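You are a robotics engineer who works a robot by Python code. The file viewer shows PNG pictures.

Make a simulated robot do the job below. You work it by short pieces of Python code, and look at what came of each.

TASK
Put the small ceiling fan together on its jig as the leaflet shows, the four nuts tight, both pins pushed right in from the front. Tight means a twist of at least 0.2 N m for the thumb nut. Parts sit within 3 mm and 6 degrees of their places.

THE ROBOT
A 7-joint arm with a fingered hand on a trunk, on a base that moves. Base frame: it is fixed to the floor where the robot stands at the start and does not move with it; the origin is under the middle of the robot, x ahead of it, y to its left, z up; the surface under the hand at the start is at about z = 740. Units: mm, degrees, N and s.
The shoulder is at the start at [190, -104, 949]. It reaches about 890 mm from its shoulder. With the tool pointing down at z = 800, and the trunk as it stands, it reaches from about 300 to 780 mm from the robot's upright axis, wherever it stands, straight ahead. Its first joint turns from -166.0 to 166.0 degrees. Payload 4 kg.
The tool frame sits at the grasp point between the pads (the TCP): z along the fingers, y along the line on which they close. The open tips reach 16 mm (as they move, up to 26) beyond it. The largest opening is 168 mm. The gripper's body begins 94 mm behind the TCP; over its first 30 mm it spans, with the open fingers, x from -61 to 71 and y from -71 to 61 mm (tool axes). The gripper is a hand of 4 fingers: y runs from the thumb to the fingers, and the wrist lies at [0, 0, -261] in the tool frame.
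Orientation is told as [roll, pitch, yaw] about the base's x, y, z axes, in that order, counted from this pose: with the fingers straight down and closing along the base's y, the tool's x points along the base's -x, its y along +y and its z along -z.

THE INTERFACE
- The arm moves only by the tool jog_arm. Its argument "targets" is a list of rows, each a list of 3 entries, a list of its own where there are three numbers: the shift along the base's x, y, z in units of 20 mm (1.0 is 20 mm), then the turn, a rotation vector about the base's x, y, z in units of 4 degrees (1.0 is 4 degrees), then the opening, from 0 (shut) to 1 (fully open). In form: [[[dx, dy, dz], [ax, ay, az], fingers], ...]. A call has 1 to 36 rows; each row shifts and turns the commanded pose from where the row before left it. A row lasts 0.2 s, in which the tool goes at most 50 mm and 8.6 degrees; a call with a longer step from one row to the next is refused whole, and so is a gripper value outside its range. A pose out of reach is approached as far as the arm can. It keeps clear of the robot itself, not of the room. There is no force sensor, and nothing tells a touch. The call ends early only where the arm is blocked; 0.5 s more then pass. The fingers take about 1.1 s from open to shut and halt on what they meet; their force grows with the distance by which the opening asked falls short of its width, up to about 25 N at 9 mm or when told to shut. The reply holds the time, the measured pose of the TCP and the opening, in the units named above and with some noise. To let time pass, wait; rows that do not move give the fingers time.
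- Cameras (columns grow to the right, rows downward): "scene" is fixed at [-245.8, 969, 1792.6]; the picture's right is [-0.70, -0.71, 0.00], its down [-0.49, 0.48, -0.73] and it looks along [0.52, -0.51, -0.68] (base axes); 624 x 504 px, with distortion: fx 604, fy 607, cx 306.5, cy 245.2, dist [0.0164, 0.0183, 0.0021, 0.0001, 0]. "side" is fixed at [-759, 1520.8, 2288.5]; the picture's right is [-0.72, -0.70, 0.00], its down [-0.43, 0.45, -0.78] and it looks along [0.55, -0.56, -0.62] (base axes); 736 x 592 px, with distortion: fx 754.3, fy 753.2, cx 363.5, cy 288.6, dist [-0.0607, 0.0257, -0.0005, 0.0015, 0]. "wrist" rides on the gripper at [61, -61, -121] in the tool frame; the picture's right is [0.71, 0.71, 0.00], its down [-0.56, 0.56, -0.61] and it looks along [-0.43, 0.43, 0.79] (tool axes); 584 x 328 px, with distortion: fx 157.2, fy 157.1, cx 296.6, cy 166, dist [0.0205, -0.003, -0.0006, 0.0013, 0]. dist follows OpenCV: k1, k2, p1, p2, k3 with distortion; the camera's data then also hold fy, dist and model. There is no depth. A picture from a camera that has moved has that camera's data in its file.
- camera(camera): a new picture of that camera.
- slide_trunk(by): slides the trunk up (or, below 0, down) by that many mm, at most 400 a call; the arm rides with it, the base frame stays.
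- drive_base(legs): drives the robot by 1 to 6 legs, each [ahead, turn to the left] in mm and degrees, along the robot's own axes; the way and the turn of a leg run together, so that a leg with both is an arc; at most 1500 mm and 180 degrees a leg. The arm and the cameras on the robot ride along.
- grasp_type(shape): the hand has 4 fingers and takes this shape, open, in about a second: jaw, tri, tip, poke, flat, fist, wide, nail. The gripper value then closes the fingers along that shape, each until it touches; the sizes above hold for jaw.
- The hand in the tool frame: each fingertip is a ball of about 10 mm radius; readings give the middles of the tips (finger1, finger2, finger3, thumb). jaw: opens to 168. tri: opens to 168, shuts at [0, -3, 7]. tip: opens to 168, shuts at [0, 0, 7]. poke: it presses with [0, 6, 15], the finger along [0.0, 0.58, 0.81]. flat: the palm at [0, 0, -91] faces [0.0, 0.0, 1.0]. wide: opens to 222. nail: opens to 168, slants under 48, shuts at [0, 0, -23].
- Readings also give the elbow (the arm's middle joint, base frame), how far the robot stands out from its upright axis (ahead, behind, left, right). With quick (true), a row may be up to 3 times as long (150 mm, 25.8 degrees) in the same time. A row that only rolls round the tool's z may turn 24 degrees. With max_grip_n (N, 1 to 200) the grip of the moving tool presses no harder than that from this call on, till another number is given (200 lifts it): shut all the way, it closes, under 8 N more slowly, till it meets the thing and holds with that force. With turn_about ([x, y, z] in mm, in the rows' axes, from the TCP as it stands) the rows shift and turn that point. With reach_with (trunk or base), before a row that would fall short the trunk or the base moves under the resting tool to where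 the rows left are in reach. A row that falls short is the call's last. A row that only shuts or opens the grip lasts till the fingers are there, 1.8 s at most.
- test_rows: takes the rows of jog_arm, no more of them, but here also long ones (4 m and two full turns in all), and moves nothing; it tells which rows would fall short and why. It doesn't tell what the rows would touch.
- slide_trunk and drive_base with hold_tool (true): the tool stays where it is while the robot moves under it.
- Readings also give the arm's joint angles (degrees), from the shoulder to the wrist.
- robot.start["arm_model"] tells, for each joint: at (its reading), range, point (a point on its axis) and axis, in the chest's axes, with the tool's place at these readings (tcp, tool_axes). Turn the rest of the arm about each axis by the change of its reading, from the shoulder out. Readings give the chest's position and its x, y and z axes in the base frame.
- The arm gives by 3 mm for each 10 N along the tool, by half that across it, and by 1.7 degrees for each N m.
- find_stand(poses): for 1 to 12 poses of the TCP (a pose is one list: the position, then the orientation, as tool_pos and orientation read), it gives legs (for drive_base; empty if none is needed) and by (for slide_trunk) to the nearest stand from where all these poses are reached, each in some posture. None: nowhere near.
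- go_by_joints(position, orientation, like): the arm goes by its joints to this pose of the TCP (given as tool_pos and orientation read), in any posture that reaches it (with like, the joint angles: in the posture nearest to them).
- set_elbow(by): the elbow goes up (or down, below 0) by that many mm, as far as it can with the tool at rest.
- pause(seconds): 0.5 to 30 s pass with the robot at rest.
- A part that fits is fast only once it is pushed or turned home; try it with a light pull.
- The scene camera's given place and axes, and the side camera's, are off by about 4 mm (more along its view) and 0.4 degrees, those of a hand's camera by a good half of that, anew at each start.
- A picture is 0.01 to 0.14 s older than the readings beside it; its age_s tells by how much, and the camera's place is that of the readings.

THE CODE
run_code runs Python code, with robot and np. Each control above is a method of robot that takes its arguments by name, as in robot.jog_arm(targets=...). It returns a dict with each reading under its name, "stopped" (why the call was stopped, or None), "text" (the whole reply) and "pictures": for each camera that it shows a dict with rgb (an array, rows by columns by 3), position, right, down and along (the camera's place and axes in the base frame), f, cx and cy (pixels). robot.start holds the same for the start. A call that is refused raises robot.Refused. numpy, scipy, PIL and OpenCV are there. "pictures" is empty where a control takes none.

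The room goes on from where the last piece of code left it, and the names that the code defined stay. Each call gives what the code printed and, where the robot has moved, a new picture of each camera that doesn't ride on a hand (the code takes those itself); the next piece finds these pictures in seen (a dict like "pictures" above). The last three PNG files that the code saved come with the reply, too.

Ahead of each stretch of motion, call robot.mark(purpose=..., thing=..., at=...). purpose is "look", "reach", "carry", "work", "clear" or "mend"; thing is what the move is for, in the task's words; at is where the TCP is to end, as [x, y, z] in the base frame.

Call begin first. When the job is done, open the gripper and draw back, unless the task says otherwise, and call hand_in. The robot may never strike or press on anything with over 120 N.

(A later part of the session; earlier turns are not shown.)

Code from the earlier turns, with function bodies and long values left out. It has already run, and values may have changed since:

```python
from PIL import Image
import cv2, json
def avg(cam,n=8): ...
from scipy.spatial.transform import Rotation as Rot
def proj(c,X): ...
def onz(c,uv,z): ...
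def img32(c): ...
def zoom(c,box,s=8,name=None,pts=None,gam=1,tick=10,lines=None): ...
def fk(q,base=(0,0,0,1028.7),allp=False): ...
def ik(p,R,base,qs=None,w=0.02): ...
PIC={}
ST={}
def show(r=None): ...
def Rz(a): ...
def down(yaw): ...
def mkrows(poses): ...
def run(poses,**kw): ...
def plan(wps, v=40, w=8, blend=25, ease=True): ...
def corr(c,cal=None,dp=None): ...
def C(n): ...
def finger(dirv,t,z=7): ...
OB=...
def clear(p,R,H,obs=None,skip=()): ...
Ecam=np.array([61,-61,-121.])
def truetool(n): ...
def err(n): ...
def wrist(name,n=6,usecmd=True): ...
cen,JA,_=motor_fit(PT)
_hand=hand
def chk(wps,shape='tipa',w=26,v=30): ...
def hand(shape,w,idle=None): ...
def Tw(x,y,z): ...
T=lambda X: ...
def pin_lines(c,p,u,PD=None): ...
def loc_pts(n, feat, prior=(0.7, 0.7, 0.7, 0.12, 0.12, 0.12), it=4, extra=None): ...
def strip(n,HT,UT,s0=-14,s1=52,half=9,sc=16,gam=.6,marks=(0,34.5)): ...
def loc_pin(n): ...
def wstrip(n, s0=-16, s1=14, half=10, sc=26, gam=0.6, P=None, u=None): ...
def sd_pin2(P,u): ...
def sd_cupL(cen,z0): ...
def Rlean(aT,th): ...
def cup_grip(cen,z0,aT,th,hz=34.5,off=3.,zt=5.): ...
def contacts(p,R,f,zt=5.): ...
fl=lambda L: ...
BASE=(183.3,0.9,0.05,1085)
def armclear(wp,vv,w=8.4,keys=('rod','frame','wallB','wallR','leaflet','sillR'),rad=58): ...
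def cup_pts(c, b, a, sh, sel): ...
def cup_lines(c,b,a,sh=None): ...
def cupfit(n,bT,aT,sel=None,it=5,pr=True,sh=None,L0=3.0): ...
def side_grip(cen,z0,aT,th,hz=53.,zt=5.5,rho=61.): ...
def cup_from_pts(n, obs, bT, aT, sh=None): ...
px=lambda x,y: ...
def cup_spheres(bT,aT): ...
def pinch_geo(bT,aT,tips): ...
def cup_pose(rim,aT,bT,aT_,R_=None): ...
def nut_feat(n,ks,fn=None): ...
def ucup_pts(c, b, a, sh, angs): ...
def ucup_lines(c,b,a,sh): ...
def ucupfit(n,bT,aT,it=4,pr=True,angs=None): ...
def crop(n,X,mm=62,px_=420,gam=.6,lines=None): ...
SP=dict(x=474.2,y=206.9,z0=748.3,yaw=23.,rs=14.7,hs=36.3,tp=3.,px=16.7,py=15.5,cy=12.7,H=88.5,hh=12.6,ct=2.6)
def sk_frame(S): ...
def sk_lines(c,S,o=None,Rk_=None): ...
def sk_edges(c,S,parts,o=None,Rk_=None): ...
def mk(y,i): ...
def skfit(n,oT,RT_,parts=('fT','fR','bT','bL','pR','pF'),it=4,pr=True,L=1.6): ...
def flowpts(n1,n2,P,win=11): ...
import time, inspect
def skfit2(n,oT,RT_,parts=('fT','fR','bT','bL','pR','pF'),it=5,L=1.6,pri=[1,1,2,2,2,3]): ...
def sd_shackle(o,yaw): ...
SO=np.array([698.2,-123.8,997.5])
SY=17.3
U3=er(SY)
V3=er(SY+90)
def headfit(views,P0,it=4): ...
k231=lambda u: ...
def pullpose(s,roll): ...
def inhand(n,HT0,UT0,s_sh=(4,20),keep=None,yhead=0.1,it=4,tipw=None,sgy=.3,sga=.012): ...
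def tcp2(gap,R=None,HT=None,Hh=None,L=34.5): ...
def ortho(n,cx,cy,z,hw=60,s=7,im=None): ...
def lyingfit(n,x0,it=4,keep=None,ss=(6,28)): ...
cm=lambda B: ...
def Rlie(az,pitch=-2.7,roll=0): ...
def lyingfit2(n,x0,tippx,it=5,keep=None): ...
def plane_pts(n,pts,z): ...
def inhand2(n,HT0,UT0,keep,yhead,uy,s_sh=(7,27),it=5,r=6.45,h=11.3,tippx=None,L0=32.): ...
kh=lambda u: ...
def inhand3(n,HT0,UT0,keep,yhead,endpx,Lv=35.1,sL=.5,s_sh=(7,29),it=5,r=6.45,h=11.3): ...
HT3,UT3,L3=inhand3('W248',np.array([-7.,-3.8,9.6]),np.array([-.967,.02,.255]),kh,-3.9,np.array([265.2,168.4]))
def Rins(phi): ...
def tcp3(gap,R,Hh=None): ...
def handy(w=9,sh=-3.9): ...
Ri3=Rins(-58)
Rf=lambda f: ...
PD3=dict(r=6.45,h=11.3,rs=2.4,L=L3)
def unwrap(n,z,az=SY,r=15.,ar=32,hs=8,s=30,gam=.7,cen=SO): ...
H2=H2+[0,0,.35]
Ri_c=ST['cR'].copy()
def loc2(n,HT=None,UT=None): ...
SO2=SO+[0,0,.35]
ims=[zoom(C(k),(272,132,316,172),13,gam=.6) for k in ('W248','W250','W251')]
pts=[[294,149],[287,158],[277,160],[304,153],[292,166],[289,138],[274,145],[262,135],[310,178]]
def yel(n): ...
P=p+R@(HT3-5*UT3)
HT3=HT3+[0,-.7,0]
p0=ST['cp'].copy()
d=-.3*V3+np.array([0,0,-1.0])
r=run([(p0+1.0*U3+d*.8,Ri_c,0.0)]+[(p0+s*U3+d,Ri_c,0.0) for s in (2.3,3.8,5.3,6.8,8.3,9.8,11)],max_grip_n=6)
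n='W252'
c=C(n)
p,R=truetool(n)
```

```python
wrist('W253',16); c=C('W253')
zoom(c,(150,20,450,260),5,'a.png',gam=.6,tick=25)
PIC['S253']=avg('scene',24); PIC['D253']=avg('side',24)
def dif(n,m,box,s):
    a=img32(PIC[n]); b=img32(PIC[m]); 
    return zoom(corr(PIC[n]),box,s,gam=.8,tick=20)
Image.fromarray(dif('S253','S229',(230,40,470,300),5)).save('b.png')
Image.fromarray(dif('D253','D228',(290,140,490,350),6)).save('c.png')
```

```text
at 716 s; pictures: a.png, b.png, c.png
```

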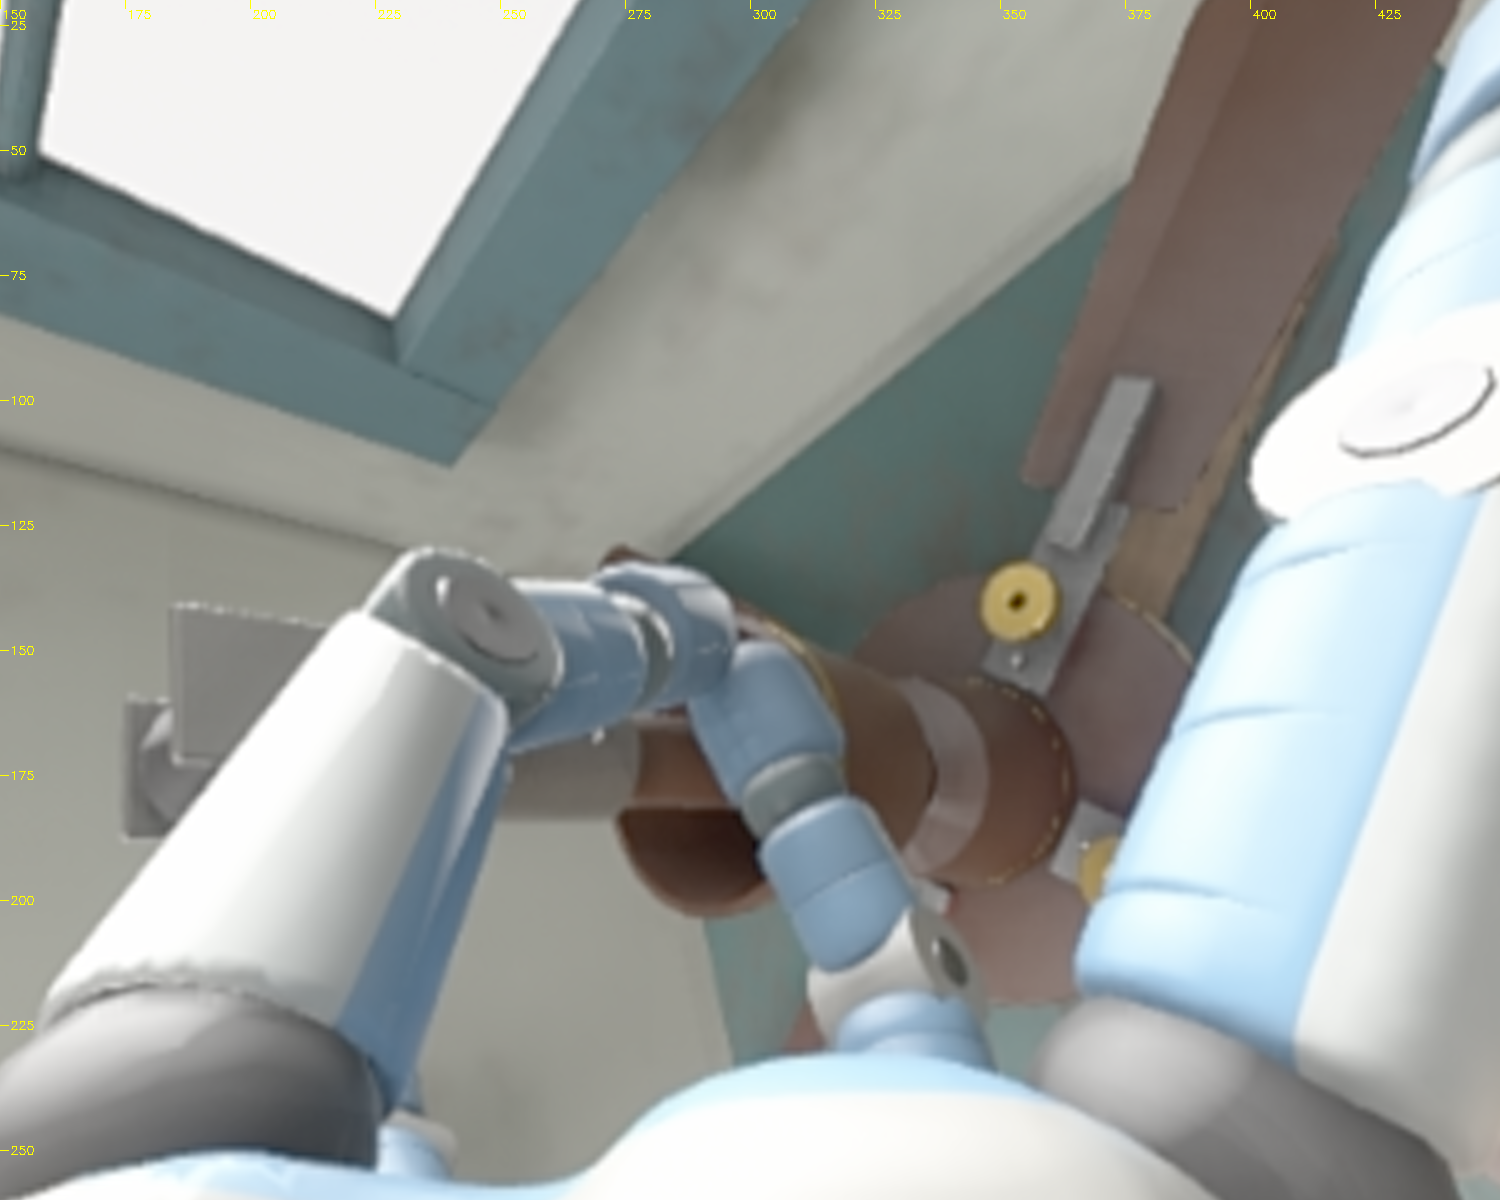

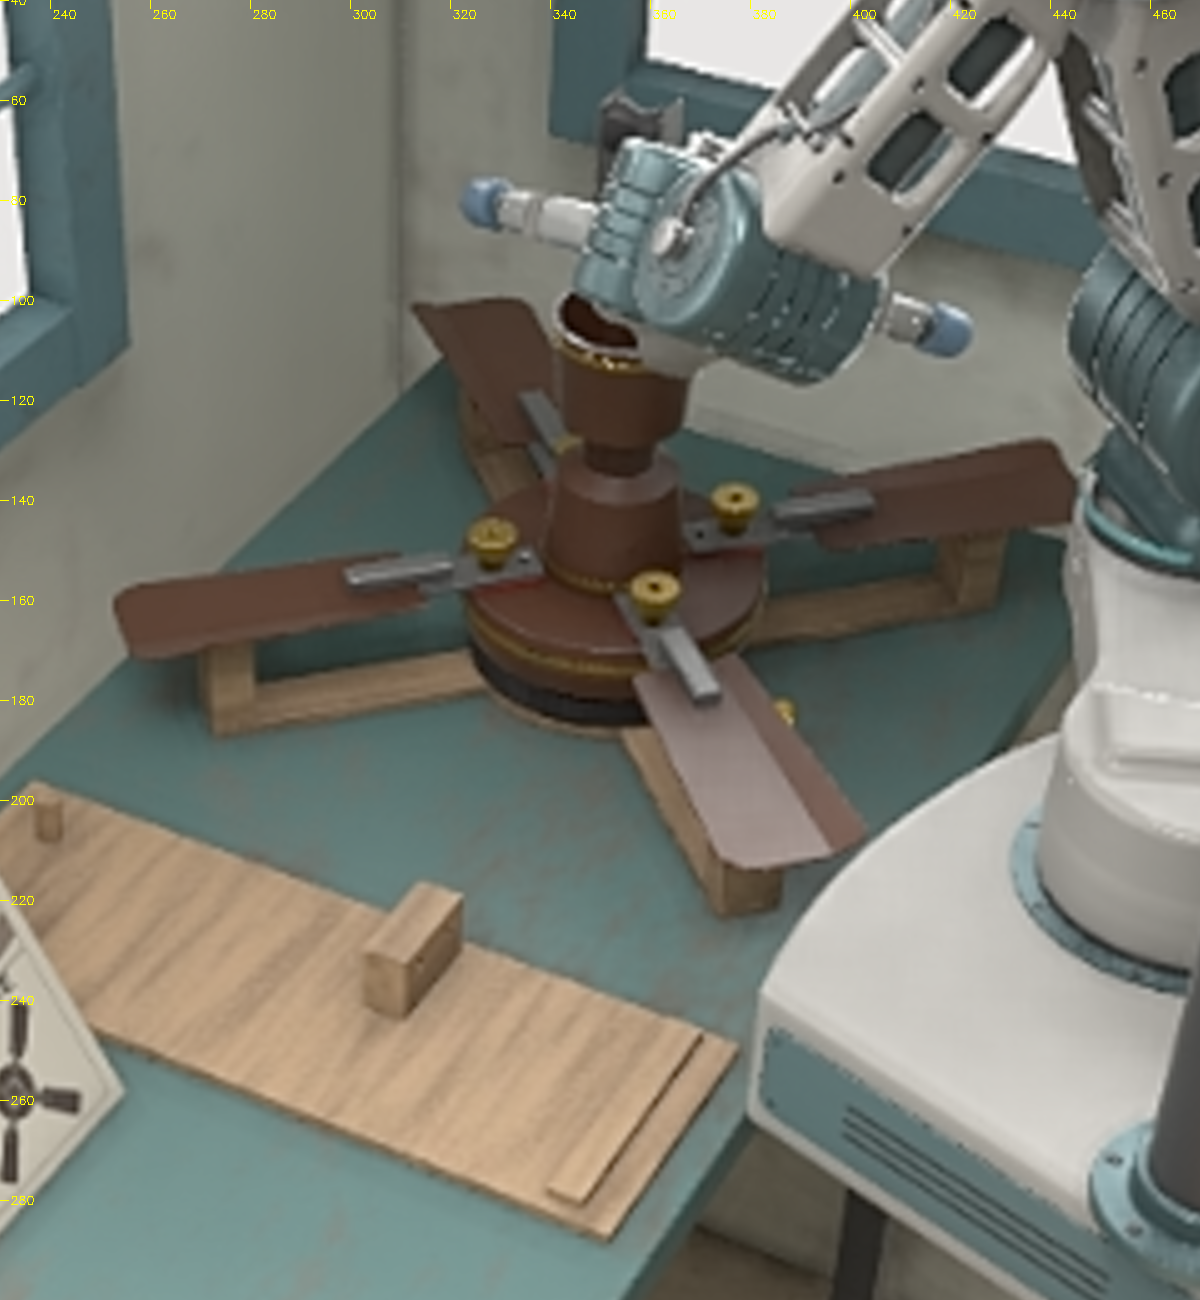

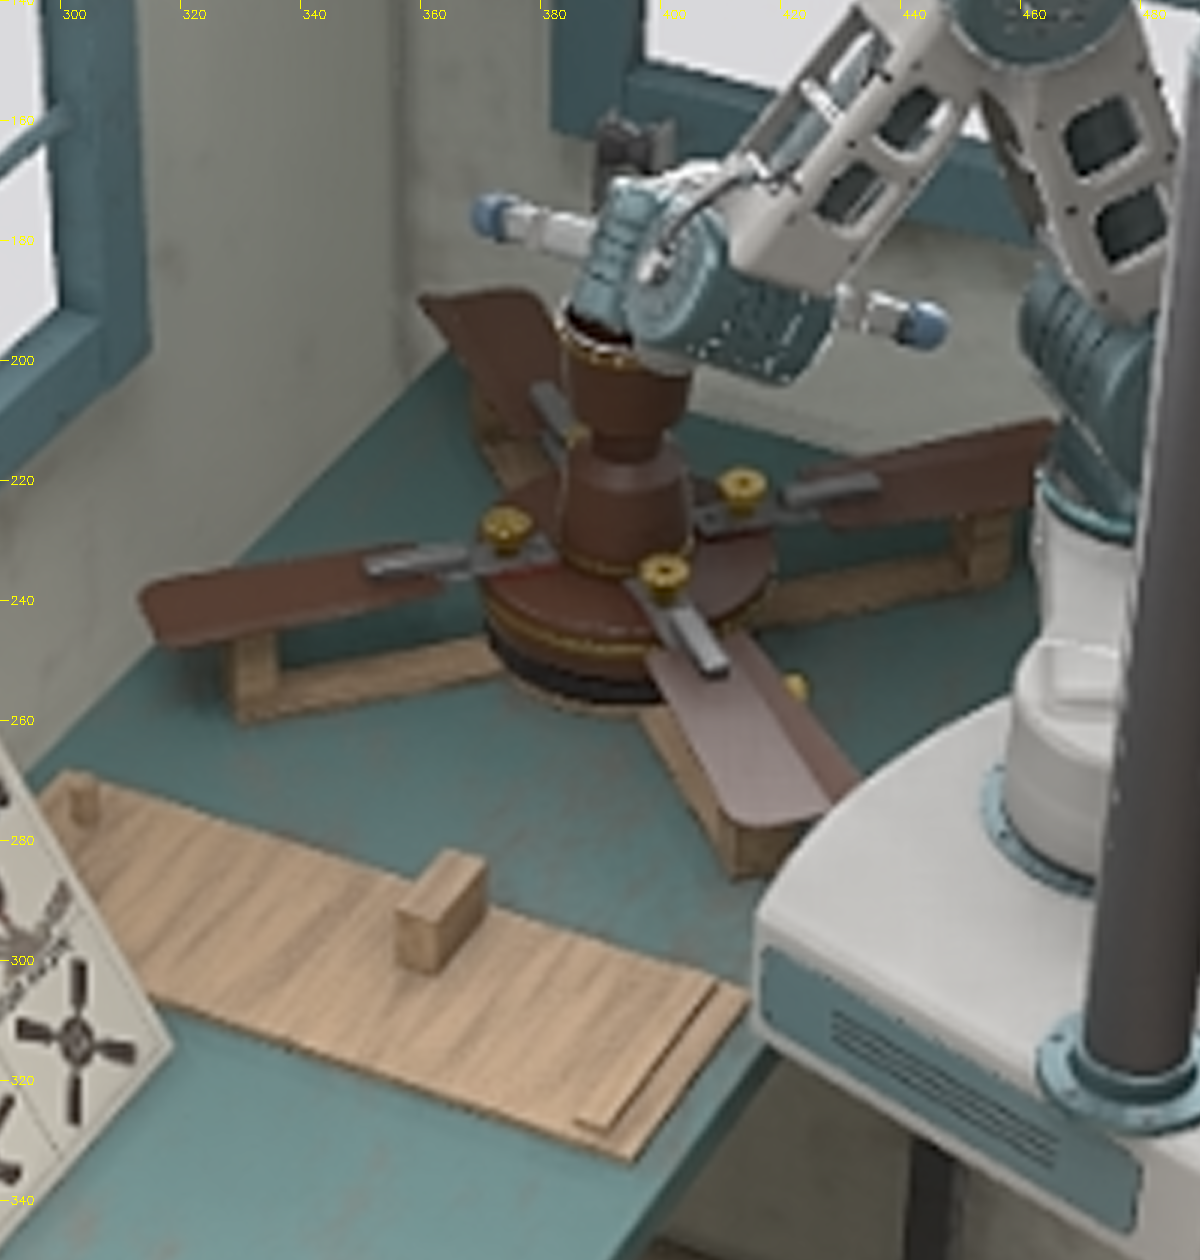

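```python
for n,uv0 in (('S253',(387,182.5)),('D253',(422.5,254.5))):
    cs=corr(PIC[n]); print(n,T(onz(cs,np.array(uv0,float),749.)).round(1))
X=onz(corr(PIC['S253']),np.array([387,182.5]),749.); tx=T(X)
out=[]
for n,m in (('S253','S238'),('D253','D238')):
    a=ortho(n,tx[0],tx[1],746.); b=ortho(m,tx[0],tx[1],746.); g=np.median(a,axis=(0,1))/np.median(b,axis=(0,1)); d=a-b*g
    im=np.clip(128+4*d,0,255).astype(np.uint8).copy()
    for k in range(-50,51,10):
        cv2.putText(im,str(int(tx[1]-k)),(int((k+60)*7)-10,12),0,.4,(0,0,0),1); cv2.putText(im,str(int(tx[0]-k)),(2,int((k+60)*7)+4),0,.4,(0,0,0),1)
    out.append(im)
Image.fromarray(np.hstack(out)).save('a.png')
# pictures that show the rod's upper hole
Hr=np.array([698.5,-123.3,1011.7])-11.1*U3; L_=[]
for k in PIC:
    if k[0]=='W' and k[1:].isdigit() and 183<=int(k[1:])<=226:
        c=C(k); uv=proj(c,Hr); d=c['position']-Hr
        if 0<uv[0]<584 and 0<uv[1]<328 and d@U3<0: L_.append((k,uv.round(0).tolist(),int(np.linalg.norm(d)),round(float(-d@U3/np.linalg.norm(d)),2)))
print(L_)
```

```text
S253 [-117.6    6.9  749. ]
D253 [-115.     6.4  749. ]
[('W183', [292.0, 126.0], 180, 0.41), ('W198', [124.0, 158.0], 120, 0.86), ('W207', [255.0, 127.0], 210, 0.31), ('W208', [324.0, 143.0], 157, 0.65), ('W209', [336.0, 154.0], 140, 0.72), ('W216', [294.0, 109.0], 234, 0.32), ('W217', [294.0, 115.0], 211, 0.35), ('W218', [292.0, 183.0], 105, 0.7), ('W219', [292.0, 196.0], 98, 0.76), ('W220', [292.0, 197.0], 97, 0.76), ('W221', [290.0, 196.0], 97, 0.76), ('W225', [300.0, 117.0], 210, 0.24), ('W226', [302.0, 131.0], 173, 0.29)]
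at 716 s; pictures: a.png
```

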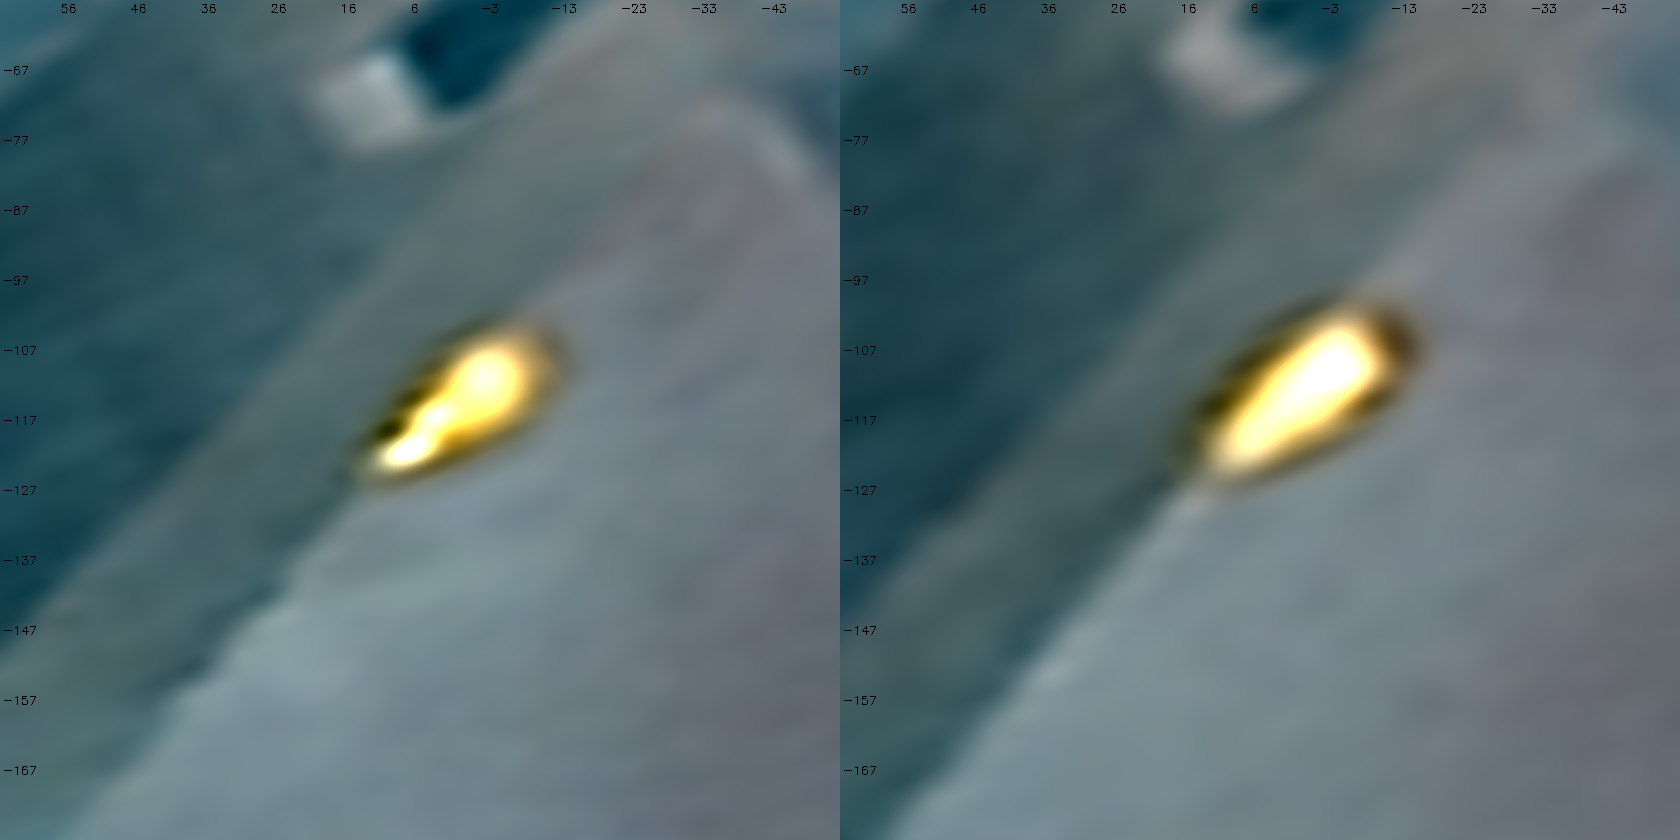

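```python
ST['tobj']=None
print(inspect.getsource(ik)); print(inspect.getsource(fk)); print(BASE)
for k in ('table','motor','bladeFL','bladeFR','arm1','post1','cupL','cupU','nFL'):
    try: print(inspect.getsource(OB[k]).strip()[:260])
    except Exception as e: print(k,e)
cs=corr(PIC['S253'])
print('table front edge',[T(onz(cs,np.array(u),742.3)).round(0) for u in ([378,263.],[352,296.],[426,190.],[443,168.])])
print('platform corners',[(onz(cs,np.array(u),z)).round(0) for u,z in (([382,240.],900.),([381,262.],860.),([400,208.],900.),([442,186.],900.))])
```

```text
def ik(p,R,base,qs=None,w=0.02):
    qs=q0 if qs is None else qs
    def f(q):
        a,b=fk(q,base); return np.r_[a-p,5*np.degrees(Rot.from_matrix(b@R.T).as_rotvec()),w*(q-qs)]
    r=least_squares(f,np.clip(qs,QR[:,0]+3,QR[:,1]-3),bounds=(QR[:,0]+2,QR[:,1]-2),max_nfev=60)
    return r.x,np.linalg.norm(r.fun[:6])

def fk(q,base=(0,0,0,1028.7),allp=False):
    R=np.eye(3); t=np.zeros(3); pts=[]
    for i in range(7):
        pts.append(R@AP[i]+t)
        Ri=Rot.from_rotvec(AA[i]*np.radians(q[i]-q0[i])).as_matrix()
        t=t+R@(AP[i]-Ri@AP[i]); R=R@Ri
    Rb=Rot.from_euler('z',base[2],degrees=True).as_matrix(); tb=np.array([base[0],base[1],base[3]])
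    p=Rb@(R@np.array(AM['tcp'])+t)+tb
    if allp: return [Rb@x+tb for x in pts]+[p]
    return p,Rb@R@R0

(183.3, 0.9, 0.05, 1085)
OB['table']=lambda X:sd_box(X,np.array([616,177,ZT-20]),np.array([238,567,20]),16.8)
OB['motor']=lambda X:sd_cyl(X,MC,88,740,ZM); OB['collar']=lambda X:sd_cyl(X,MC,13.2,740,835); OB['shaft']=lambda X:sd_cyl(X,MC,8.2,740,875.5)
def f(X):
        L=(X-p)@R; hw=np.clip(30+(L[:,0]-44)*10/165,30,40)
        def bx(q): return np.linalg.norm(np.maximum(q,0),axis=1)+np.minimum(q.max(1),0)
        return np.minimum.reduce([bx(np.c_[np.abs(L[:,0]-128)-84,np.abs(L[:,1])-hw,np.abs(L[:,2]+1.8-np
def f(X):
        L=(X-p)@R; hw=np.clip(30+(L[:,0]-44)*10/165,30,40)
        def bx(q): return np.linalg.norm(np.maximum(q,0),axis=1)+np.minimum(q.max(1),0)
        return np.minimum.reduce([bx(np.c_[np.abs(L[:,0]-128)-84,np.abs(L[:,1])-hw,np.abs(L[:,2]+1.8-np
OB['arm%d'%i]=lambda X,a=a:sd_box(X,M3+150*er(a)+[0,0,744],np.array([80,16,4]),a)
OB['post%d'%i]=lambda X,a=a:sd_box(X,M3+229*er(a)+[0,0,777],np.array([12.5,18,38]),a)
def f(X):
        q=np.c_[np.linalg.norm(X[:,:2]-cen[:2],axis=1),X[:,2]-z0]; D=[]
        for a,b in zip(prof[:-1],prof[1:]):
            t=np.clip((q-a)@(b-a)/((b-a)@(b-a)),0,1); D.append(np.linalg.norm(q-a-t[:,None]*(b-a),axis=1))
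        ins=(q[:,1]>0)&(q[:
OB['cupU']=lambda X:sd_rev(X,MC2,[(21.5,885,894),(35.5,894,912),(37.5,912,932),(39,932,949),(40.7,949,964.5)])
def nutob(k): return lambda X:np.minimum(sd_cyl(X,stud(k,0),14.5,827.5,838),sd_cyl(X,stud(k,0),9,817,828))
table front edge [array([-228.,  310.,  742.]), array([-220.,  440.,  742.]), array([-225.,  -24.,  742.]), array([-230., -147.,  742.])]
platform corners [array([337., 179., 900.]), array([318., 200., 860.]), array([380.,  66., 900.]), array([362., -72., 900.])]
at 716 s; pictures: none, as the robot has not moved
```

```python
rng=np.random.default_rng(1)
c0=C('W253'); pT,RTt=truetool('W253')
def see(Xt,H):
    # Xt in tool frame: pixel, and clearance of the line of sight from the hand
    uv=proj(c0,pT+RTt@Xt); d=Xt-Ecam; L=np.linalg.norm(d); d=d/L
    Hs=H[:-2]; w=Hs[:,:3]-Ecam; t=np.clip(w@d,0,L); ang=(np.linalg.norm(w-t[:,None]*d,axis=1)-Hs[:,3]-3)
    return uv,ang.min()
qc=np.array(ST['r']['joint angles']); res=[]
shapes={'tip20':hand('tip',20),'jaw30':hand('jaw',30),'jaw130':hand('jaw',130)}
keys=['shackle','rod','cupU','cupL','motor','bladeFL','bladeFR','bladeBL','bladeBR','nFL','nFR','table','wallR','sillR','frame']; O={k:OB[k] for k in keys}
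t0=time.time()
Rs=Rot.random(9000,random_state=2).as_matrix()
for R in Rs:
    dt=R.T@U3
    uv,_=see(Ecam+90*dt,shapes['jaw30'])
    if not(25<uv[0]<560 and 15<uv[1]<300): continue
    if R[2,2]>.35: continue
    for sh,H in shapes.items():
        for d in (70,90,115):
            if see(Ecam+d*dt,H)[1]<4: continue
            p=H2-d*U3-R@Ecam; cl=clear(p,R,H,obs=O)[0][0]
            if cl>10: res.append((np.degrees(Rot.from_matrix(R@ST['cR'].T).magnitude()),np.degrees(Rot.from_matrix(R@down(SY).T).magnitude()),sh,d,cl,p,R,uv)); break
print(len(res),time.time()-t0)
res.sort(key=lambda x:x[0]+x[1]); ok=[]
for x in res[:260]:
    q,e=ik(x[5],x[6],BASE,qc)
    if e<1: ok.append(x+(q,))
for x in ok[:25]: print(round(x[0]),round(x[1]),x[2],x[3],x[4],T(x[5]).round(0),'z',(Rz(JA).T@x[6][:,2]).round(2),'y',(Rz(JA).T@x[6][:,1]).round(2),x[7].round(0),x[8].round(0))
```

```text
243 9.530066728591919
74 52 tip20 70 19.3 [  1. 108. 964.] z [ 0.64  0.29 -0.72] y [-0.45  0.89 -0.05] [62. 78.] [  88.  -87.    9.  131.  -28.    4. -125.]
74 52 jaw30 70 16.3 [  1. 108. 964.] z [ 0.64  0.29 -0.72] y [-0.45  0.89 -0.05] [62. 78.] [  88.  -87.    9.  131.  -28.    4. -125.]
65 61 tip20 70 10.4 [ 22.  89. 966.] z [ 0.81  0.08 -0.59] y [-0.32  0.89 -0.32] [154.  73.] [  85.  -94.    6.  142.  -12.  -21. -126.]
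65 61 jaw30 90 11.2 [  2.  88. 966.] z [ 0.81  0.08 -0.59] y [-0.32  0.89 -0.32] [154.  73.] [  87.  -94.    4.  145.  -13.  -22. -127.]
64 63 tip20 115 14.9 [ -9.  75. 978.] z [ 0.87 -0.01 -0.5 ] y [-0.18  0.92 -0.34] [198.  90.] [  97. -108.    6.  145.   -5.  -31. -118.]
64 63 jaw30 115 13.1 [ -9.  75. 978.] z [ 0.87 -0.01 -0.5 ] y [-0.18  0.92 -0.34] [198.  90.] [  97. -108.    6.  145.   -5.  -31. -118.]
68 62 tip20 70 19.2 [ 10.  98. 960.] z [ 0.77  0.15 -0.62] y [-0.43  0.84 -0.32] [117.  46.] [  88.  -93.    7.  140.  -19.  -16. -134.]
68 62 jaw30 70 16.1 [ 10.  98. 960.] z [ 0.77  0.15 -0.62] y [-0.43  0.84 -0.32] [117.  46.] [  88.  -93.    7.  140.  -19.  -16. -134.]
66 65 tip20 90 12.6 [  6.  86. 974.] z [ 0.85  0.06 -0.52] y [-0.28  0.89 -0.35] [176.  69.] [  90.  -98.    6.  145.  -13.  -29. -127.]
66 65 jaw30 115 18.9 [-18.  86. 974.] z [ 0.85  0.06 -0.52] y [-0.28  0.89 -0.35] [176.  69.] [  99. -103.    7.  145.  -16.  -28. -131.]
81 51 tip20 70 12.2 [  4. 111. 980.] z [ 0.62  0.39 -0.69] y [-0.41  0.9   0.14] [ 71. 100.] [  89.  -82.   12.  126.  -38.    9. -117.]
81 51 jaw30 70 10.9 [  4. 111. 980.] z [ 0.62  0.39 -0.69] y [-0.41  0.9   0.14] [ 71. 100.] [  89.  -82.   12.  126.  -38.    9. -117.]
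58 74 tip20 115 10.3 [ -3.  62. 974.] z [ 0.92 -0.16 -0.37] y [-0.1   0.8  -0.59] [224.  88.] [ 100. -125.   17.  145.   25.  -47. -104.]
67 66 tip20 115 18.2 [-14.  82. 981.] z [ 0.88  0.04 -0.48] y [-0.23  0.91 -0.34] [192.  75.] [  99. -104.    7.  145.  -14.  -32. -127.]
67 66 jaw30 115 16.1 [-14.  82. 981.] z [ 0.88  0.04 -0.48] y [-0.23  0.91 -0.34] [192.  75.] [  99. -104.    7.  145.  -14.  -32. -127.]
67 67 tip20 90 16.7 [  3.  90. 972.] z [ 0.85  0.08 -0.51] y [-0.32  0.86 -0.39] [170.  55.] [  91.  -98.    8.  145.  -16.  -30. -133.]
67 67 jaw30 70 10.3 [ 23.  90. 972.] z [ 0.85  0.08 -0.51] y [-0.32  0.86 -0.39] [170.  55.] [  87.  -95.    8.  144.  -14.  -30. -131.]
68 67 tip20 70 13.4 [  5. 100. 954.] z [ 0.79  0.14 -0.59] y [-0.46  0.77 -0.43] [113.  16.] [  89.  -94.    9.  142.  -19.  -21. -143.]
68 67 jaw30 70 21.9 [  5. 100. 954.] z [ 0.79  0.14 -0.59] y [-0.46  0.77 -0.43] [113.  16.] [  89.  -94.    9.  142.  -19.  -21. -143.]
60 77 tip20 115 11.7 [ -3.  64. 976.] z [ 0.93 -0.15 -0.32] y [-0.1   0.77 -0.63] [231.  82.] [ 101. -127.   20.  145.   28.  -52. -103.]
61 78 tip20 115 15.1 [-32.  76. 934.] z [ 0.86 -0.05 -0.51] y [-0.4   0.57 -0.72] [153.  17.] [ 105. -116.   16.  145.   -3.  -40. -150.]
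61 78 jaw30 115 12.3 [-32.  76. 934.] z [ 0.86 -0.05 -0.51] y [-0.4   0.57 -0.72] [153.  17.] [ 105. -116.   16.  145.   -3.  -40. -150.]
80 60 tip20 70 18.7 [  3. 113. 984.] z [ 0.71  0.36 -0.6 ] y [-0.47  0.88 -0.04] [83. 44.] [  94.  -86.   12.  131.  -38.   -2. -131.]
80 60 jaw30 70 16.9 [  3. 113. 984.] z [ 0.71  0.36 -0.6 ] y [-0.47  0.88 -0.04] [83. 44.] [  94.  -86.   12.  131.  -38.   -2. -131.]
80 60 jaw130 115 12.1 [-42. 113. 984.] z [ 0.71  0.36 -0.6 ] y [-0.47  0.88 -0.04] [83. 44.] [  99.  -86.    7.  138.  -41.   -2. -135.]
at 716 s; pictures: none, as the robot has not moved
```

```python
x=ok[0]; Rlk=x[6]; H2b=H2+1.5*U3; e=np.array([-1.,-.5,-.3])
plk=H2b-70*U3-Rlk@Ecam+[0,0,1.0]
p0=ST['cp'].copy(); rv=Rot.from_matrix(Rlk@ST['cR'].T).as_rotvec(); Rf=lambda f:Rot.from_rotvec(rv*f).as_matrix()@ST['cR']
wp=[(p0+55*V3-4*U3,Rf(.08),24/168),(.5*(p0+plk)+62*V3,Rf(.55),24/168),(plk-e,Rlk,24/168)]
vv=[22,30,25]
print(chk(wp,'tipa',20,vv)); print(armclear(wp,vv,keys=('shackle','rod','cupU','frame','wallB','leaflet','bladeFL','bladeFR')))
ps=plan(wp,v=vv); print(len(ps),robot.test_rows(targets=mkrows(ps))['text'][:300])
```

```text
[('shackle', 18.4), ('cupU', 19.0), ('rod', 23.3)]
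({'shackle': 50.9, 'rod': 77.3, 'cupU': 105.1, 'frame': 300.7, 'wallB': 325.7, 'leaflet': 341.9, 'bladeFL': 162.6, 'bladeFR': 243.4}, array([  81.,  -79.,    5.,  136.,  -28.,    3., -126.]))
12 every row is in reach
fingertips at the last pose, as now bent (base frame): [[605.0, -85.0, 887.0], [669.0, -11.0, 960.0], [724.0, 39.0, 1056.0], [679.0, -22.0, 961.0]]
at 716 s; pictures: scene, side
```

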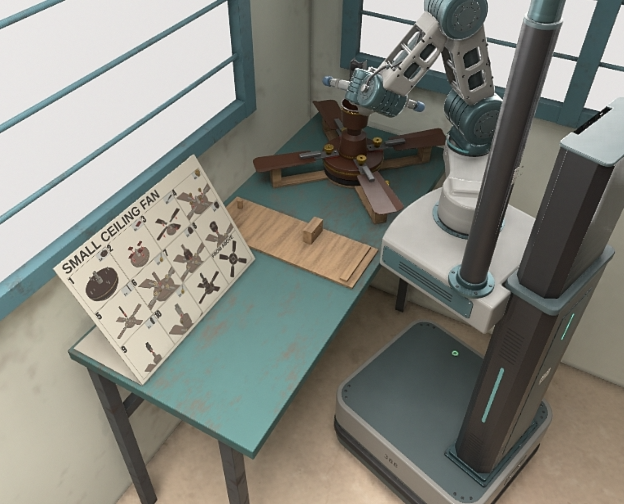

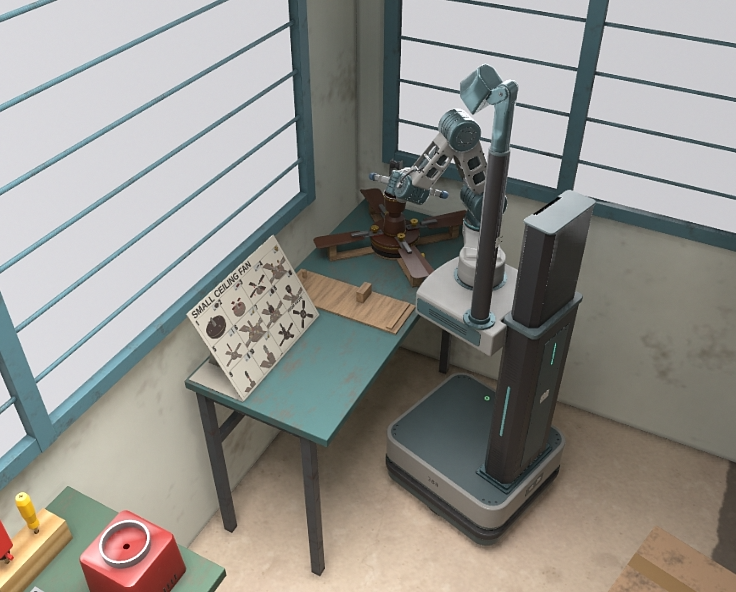

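```python
robot.mark(purpose='look',thing="shackle's pin hole",at=plk.tolist())
r=run(ps,max_grip_n=200); show(r)
wrist('W254',20); n='W254'; c=C(n); print(err(n)); d=c['position']-H2b; print('cam',round(d@U3,1),round(d@V3,1),round(d[2],1))
zoom(c,(0,0,584,328),2,'b.png',gam=.6,tick=50)
Image.fromarray(np.hstack([crop(n,H2b,mm=45,px_=700),crop(n,H2b,mm=8,px_=700)])).save('a.png')
```

```text
t 719.5 pos [668.8, -18.4, 964.0] ori [-4.0, -44.4, 46.3] w 25.4 stop None
   q [84.2, -82.5, 6.4, 133.9, -28.3, 3.1, -125.3] tips [[123.9, -0.2, -12.9], [0.8, 22.4, 6.0], [-124.1, -0.2, -12.3], [-0.2, -21.9, 7.3]] trunk [-569.0, 21.0]
   cmd [671.49 -17.13 965.17] [ -3.9  -44.16  46.42] meas-cmd [-2.69 -1.27 -1.17]
[-1.25 -0.44 -0.4 ]
cam -69.9 3.5 -2.0
at 719 s; pictures: scene, side, b.png, a.png
```

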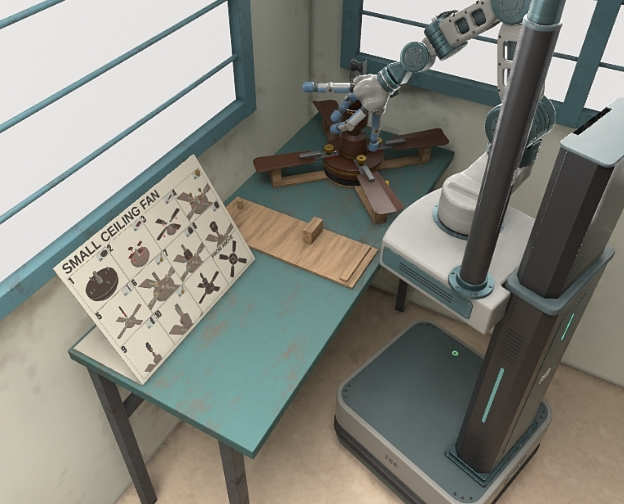

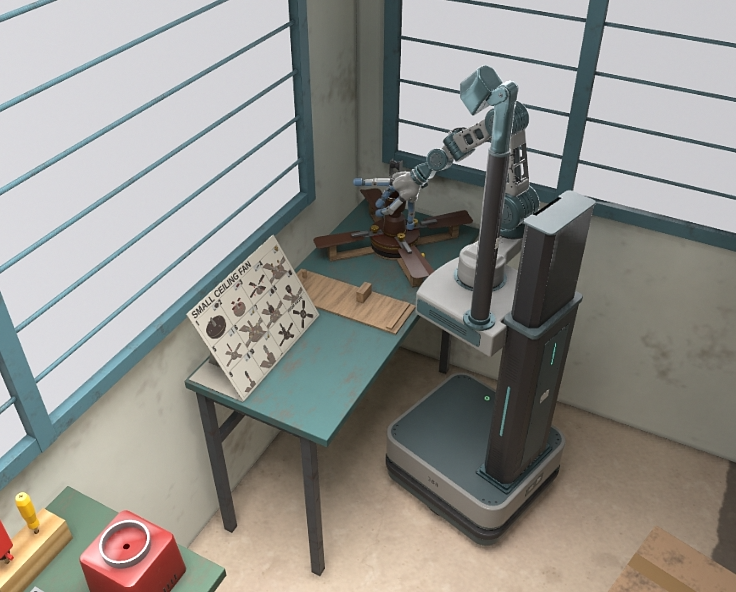

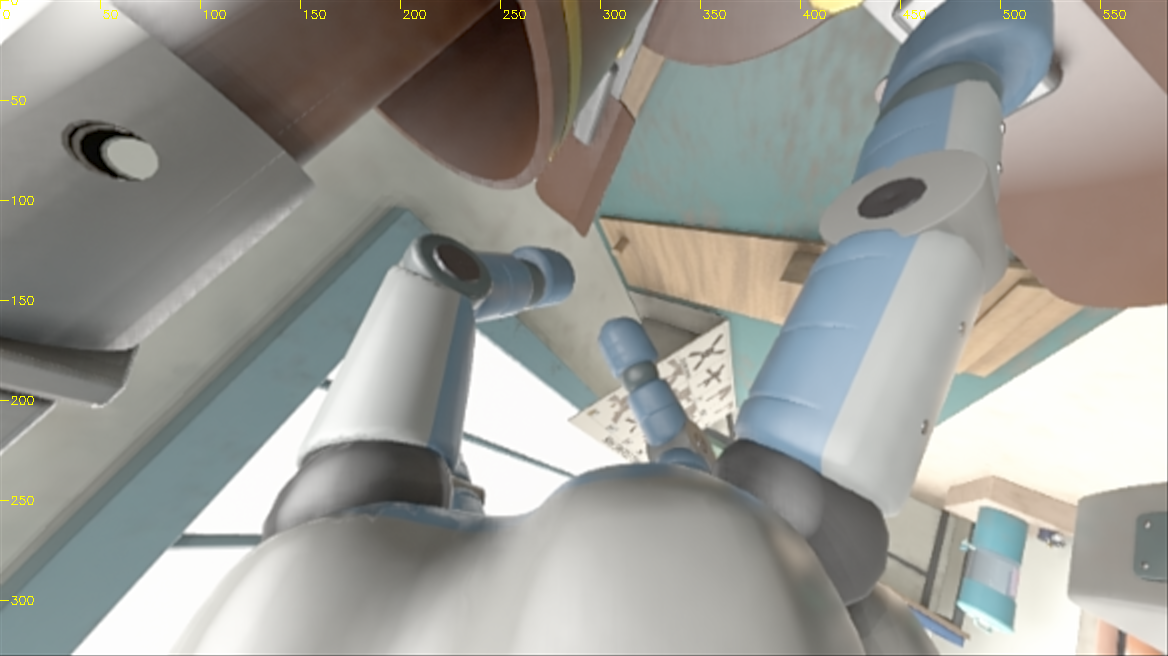

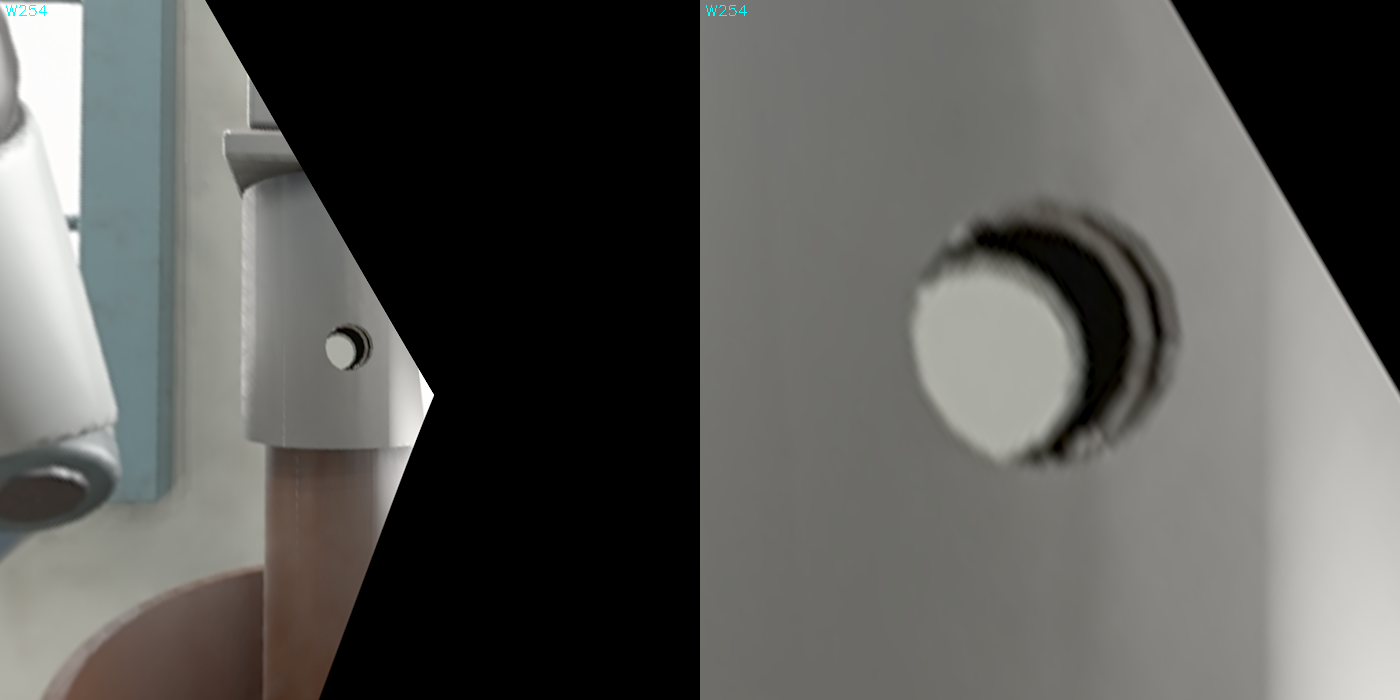

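```python
def handtri(w,sh=0):
    t=w/2+9.2; o=finger((1,0),t)+finger((-1,0),t)+finger((0,-1),t)+finger((0,1),94)
    return np.vstack([np.array(o),_hand('jaw',w)[76:]])
def chk2(wps,H,v=30,skip=('table',)):
    P=plan(wps,v=np.array(v)/5,w=8.4/5); o={}
    for p,R,g in P:
        for v_,k in clear(p,R,H(168*g) if callable(H) else H,skip=skip)[:3]: o[k]=min(o.get(k,999),float(v_))
    return sorted(o.items(),key=lambda x:x[1])[:6]
print('here, open',fl(clear(ST['cp'],ST['cR'],hand('jaw',168))[:3]))
Rh=down(JA); hv=Tw(-178,7,850.)
p0=ST['cp'].copy(); rv=Rot.from_matrix(Rh@ST['cR'].T).as_rotvec(); Rf=lambda f:Rot.from_rotvec(rv*f).as_matrix()@ST['cR']
mid=Tw(-120,105,935.)
for m,f in ((Tw(-120,105,935.),.5),(Tw(-140,95,930.),.55),(Tw(-150,80,920.),.7)):
    wp=[(m,Rf(f),130/168),(hv,Rh,130/168)]
    print(chk2(wp,handtri(168)),chk2(wp,handtri(130)),chk2(wp[:1],hand('tip',24)),fl(clear(m,Rf(f),hand('tip',168))[:2]))
    print(armclear(wp,35,keys=('shackle','cupU','bladeFL','bladeFR')))
    print(robot.test_rows(targets=mkrows(plan(wp,v=35)+[(Tw(-175,7,760),Rh,.7),(Tw(-230,7,760),Rh,.7)]))['text'][:500])
```

```text
here, open [(2.9, 'cupU'), (2.9, 'shackle'), (6.3, 'rod')]
[('cupU', -18.2), ('shackle', 2.8), ('rod', 3.0), ('bladeFL', 17.5), ('nFL', 21.4), ('motor', 23.2)] [('cupU', -12.2), ('shackle', -2.8), ('rod', 0.7), ('bladeFL', 17.5), ('motor', 26.6), ('nFL', 31.8)] [('shackle', 18.6), ('cupU', 19.2), ('rod', 22.0), ('bladeFL', 83.2), ('nFL', 94.8)] [(47.4, 'cupU'), (72.2, 'cupL')]
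({'shackle': 62.9, 'cupU': 98.1, 'bladeFL': 176.2, 'bladeFR': 186.8}, array([  84.,  -83.,   11.,  138.,   -0.,   32., -107.]))
every row is in reach
fingertips at the last pose, as now bent (base frame): [[356.0, -217.0, 772.0], [469.0, -161.0, 753.0], [594.0, -147.0, 773.0], [481.0, -203.0, 752.0]]
[('cupU', -18.0), ('rod', 0.3), ('shackle', 2.6), ('bladeFL', 17.5), ('nFL', 23.0), ('motor', 23.2)] [('cupU', -13.8), ('shackle', -3.0), ('rod', 0.5), ('bladeFL', 17.5), ('motor', 26.6), ('nFL', 34.3)] [('cupU', 18.2), ('shackle', 18.4), ('rod', 21.8), ('bladeFL', 89.4), ('nFL', 92.5)] [(69.0, 'cupU'), (86.0, 'cupL')]
({'shackle': 62.7, 'cupU': 98.1, 'bladeFL': 176.2, 'bladeFR': 186.8}, array([  84.,  -83.,   11.,  138.,   -0.,   32., -107.]))
every row is in reach
fingertips at the last pose, as now bent (base frame): [[356.0, -217.0, 772.0], [469.0, -161.0, 753.0], [594.0, -147.0, 773.0], [481.0, -203.0, 752.0]]
[('cupU', -17.7), ('rod', -4.3), ('shackle', 2.2), ('bladeFL', 17.5), ('motor', 23.2), ('nFL', 23.4)] [('cupU', -16.7), ('shackle', -3.3), ('rod', 0.2), ('bladeFL', 17.5), ('motor', 26.6), ('nFL', 35.1)] [('cupU', 15.9), ('shackle', 18.1), ('rod', 21.5), ('bladeFL', 81.0), ('nFL', 85.5)] [(52.2, 'cupU'), (81.8, 'rod')]
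({'shackle': 61.1, 'cupU': 98.1, 'bladeFL': 176.2, 'bladeFR': 186.8}, array([  83.,  -83.,   11.,  138.,   -0.,   32., -107.]))
every row is in reach
fingertips at the last pose, as now bent (base frame): [[356.0, -217.0, 772.0], [469.0, -160.0, 753.0], [594.0, -146.0, 773.0], [481.0, -203.0, 752.0]]
at 719 s; pictures: scene, side
```

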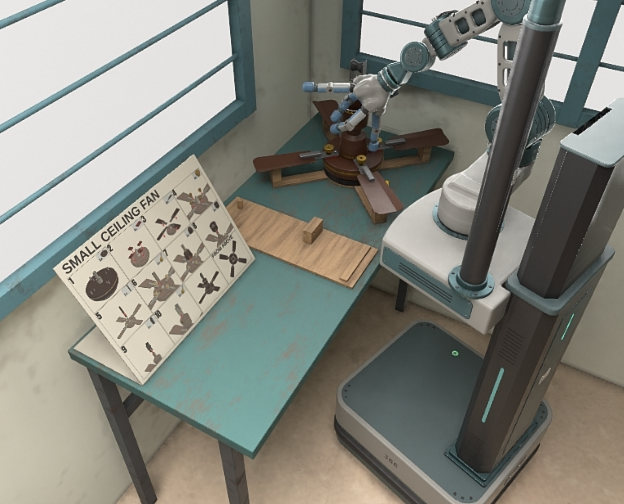

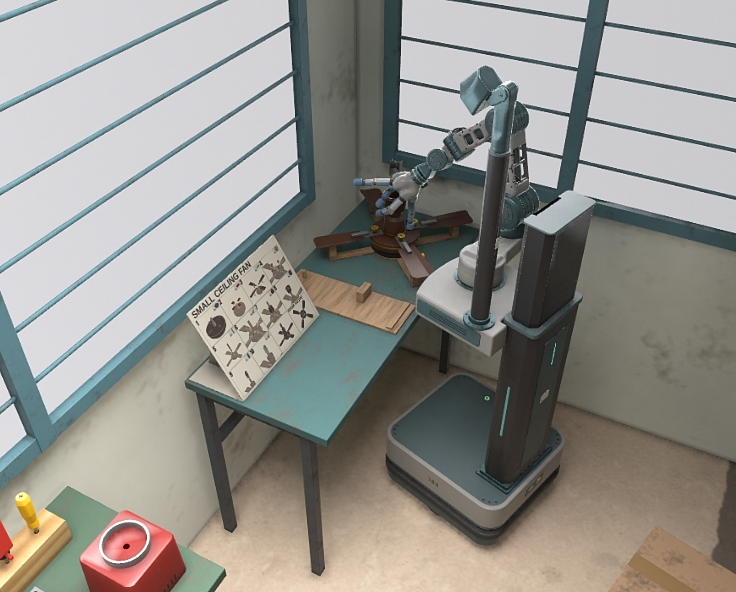

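```python
hv=Tw(-184,12,865.)
wp=[(Tw(-125,100,940.),Rf(.52),40/168),(hv,Rh,1.0)]; vv=[32,24]
c1=chk2(wp,lambda w:hand('tip',w),vv); c2=chk2(wp,lambda w:hand('tip',24),vv); print(c1,c2)
ps=plan(wp,v=vv); t=robot.test_rows(targets=mkrows(ps))['text']; print(len(ps),t[:60])
assert min(c1[0][1],c2[0][1])>8 and t.startswith('every')
robot.mark(purpose='mend',thing='second pin',at=Tw(-175,7,760.).tolist())
r=run(ps); show(r)
wrist('W255',12); n='W255'; c=C(n); print(err(n))
Ph=Tw(-117,7,749.); uv=proj(c,Ph); print(uv)
zoom(c,(0,0,584,328),2,'b.png',gam=.6,tick=50)
zoom(c,(int(uv[0]-40),int(uv[1]-35),int(uv[0]+45),int(uv[1]+40)),12,'a.png',gam=.6);
```

```text
[('cupU', 15.1), ('cupL', 17.4), ('shackle', 18.4), ('rod', 21.8), ('bladeFL', 29.8), ('nFL', 97.6)] [('cupU', 15.1), ('cupL', 17.4), ('shackle', 18.5), ('rod', 21.9), ('pin1', 31.1), ('bladeFL', 67.0)]
11 every row is in reach
fingertips at the last pose, as now be
t 722.1 pos [515.6, -162.7, 865.9] ori [0.2, -0.5, 16.7] w 165.9 stop None
   q [91.7, -91.9, 9.7, 134.5, -0.5, 35.4, -106.1] tips [[123.9, -0.2, -12.9], [0.5, 92.2, 6.7], [-124.1, -0.2, -12.3], [-0.3, -92.3, 7.2]] trunk [-569.0, 21.0]
   cmd [ 519.33 -162.94  865.  ] [ 0.   -0.   16.66] meas-cmd [-3.73  0.24  0.9 ]
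[-3.34  1.23  0.42]
[262.21 138.89]
at 722 s; pictures: scene, side, b.png, a.png
```

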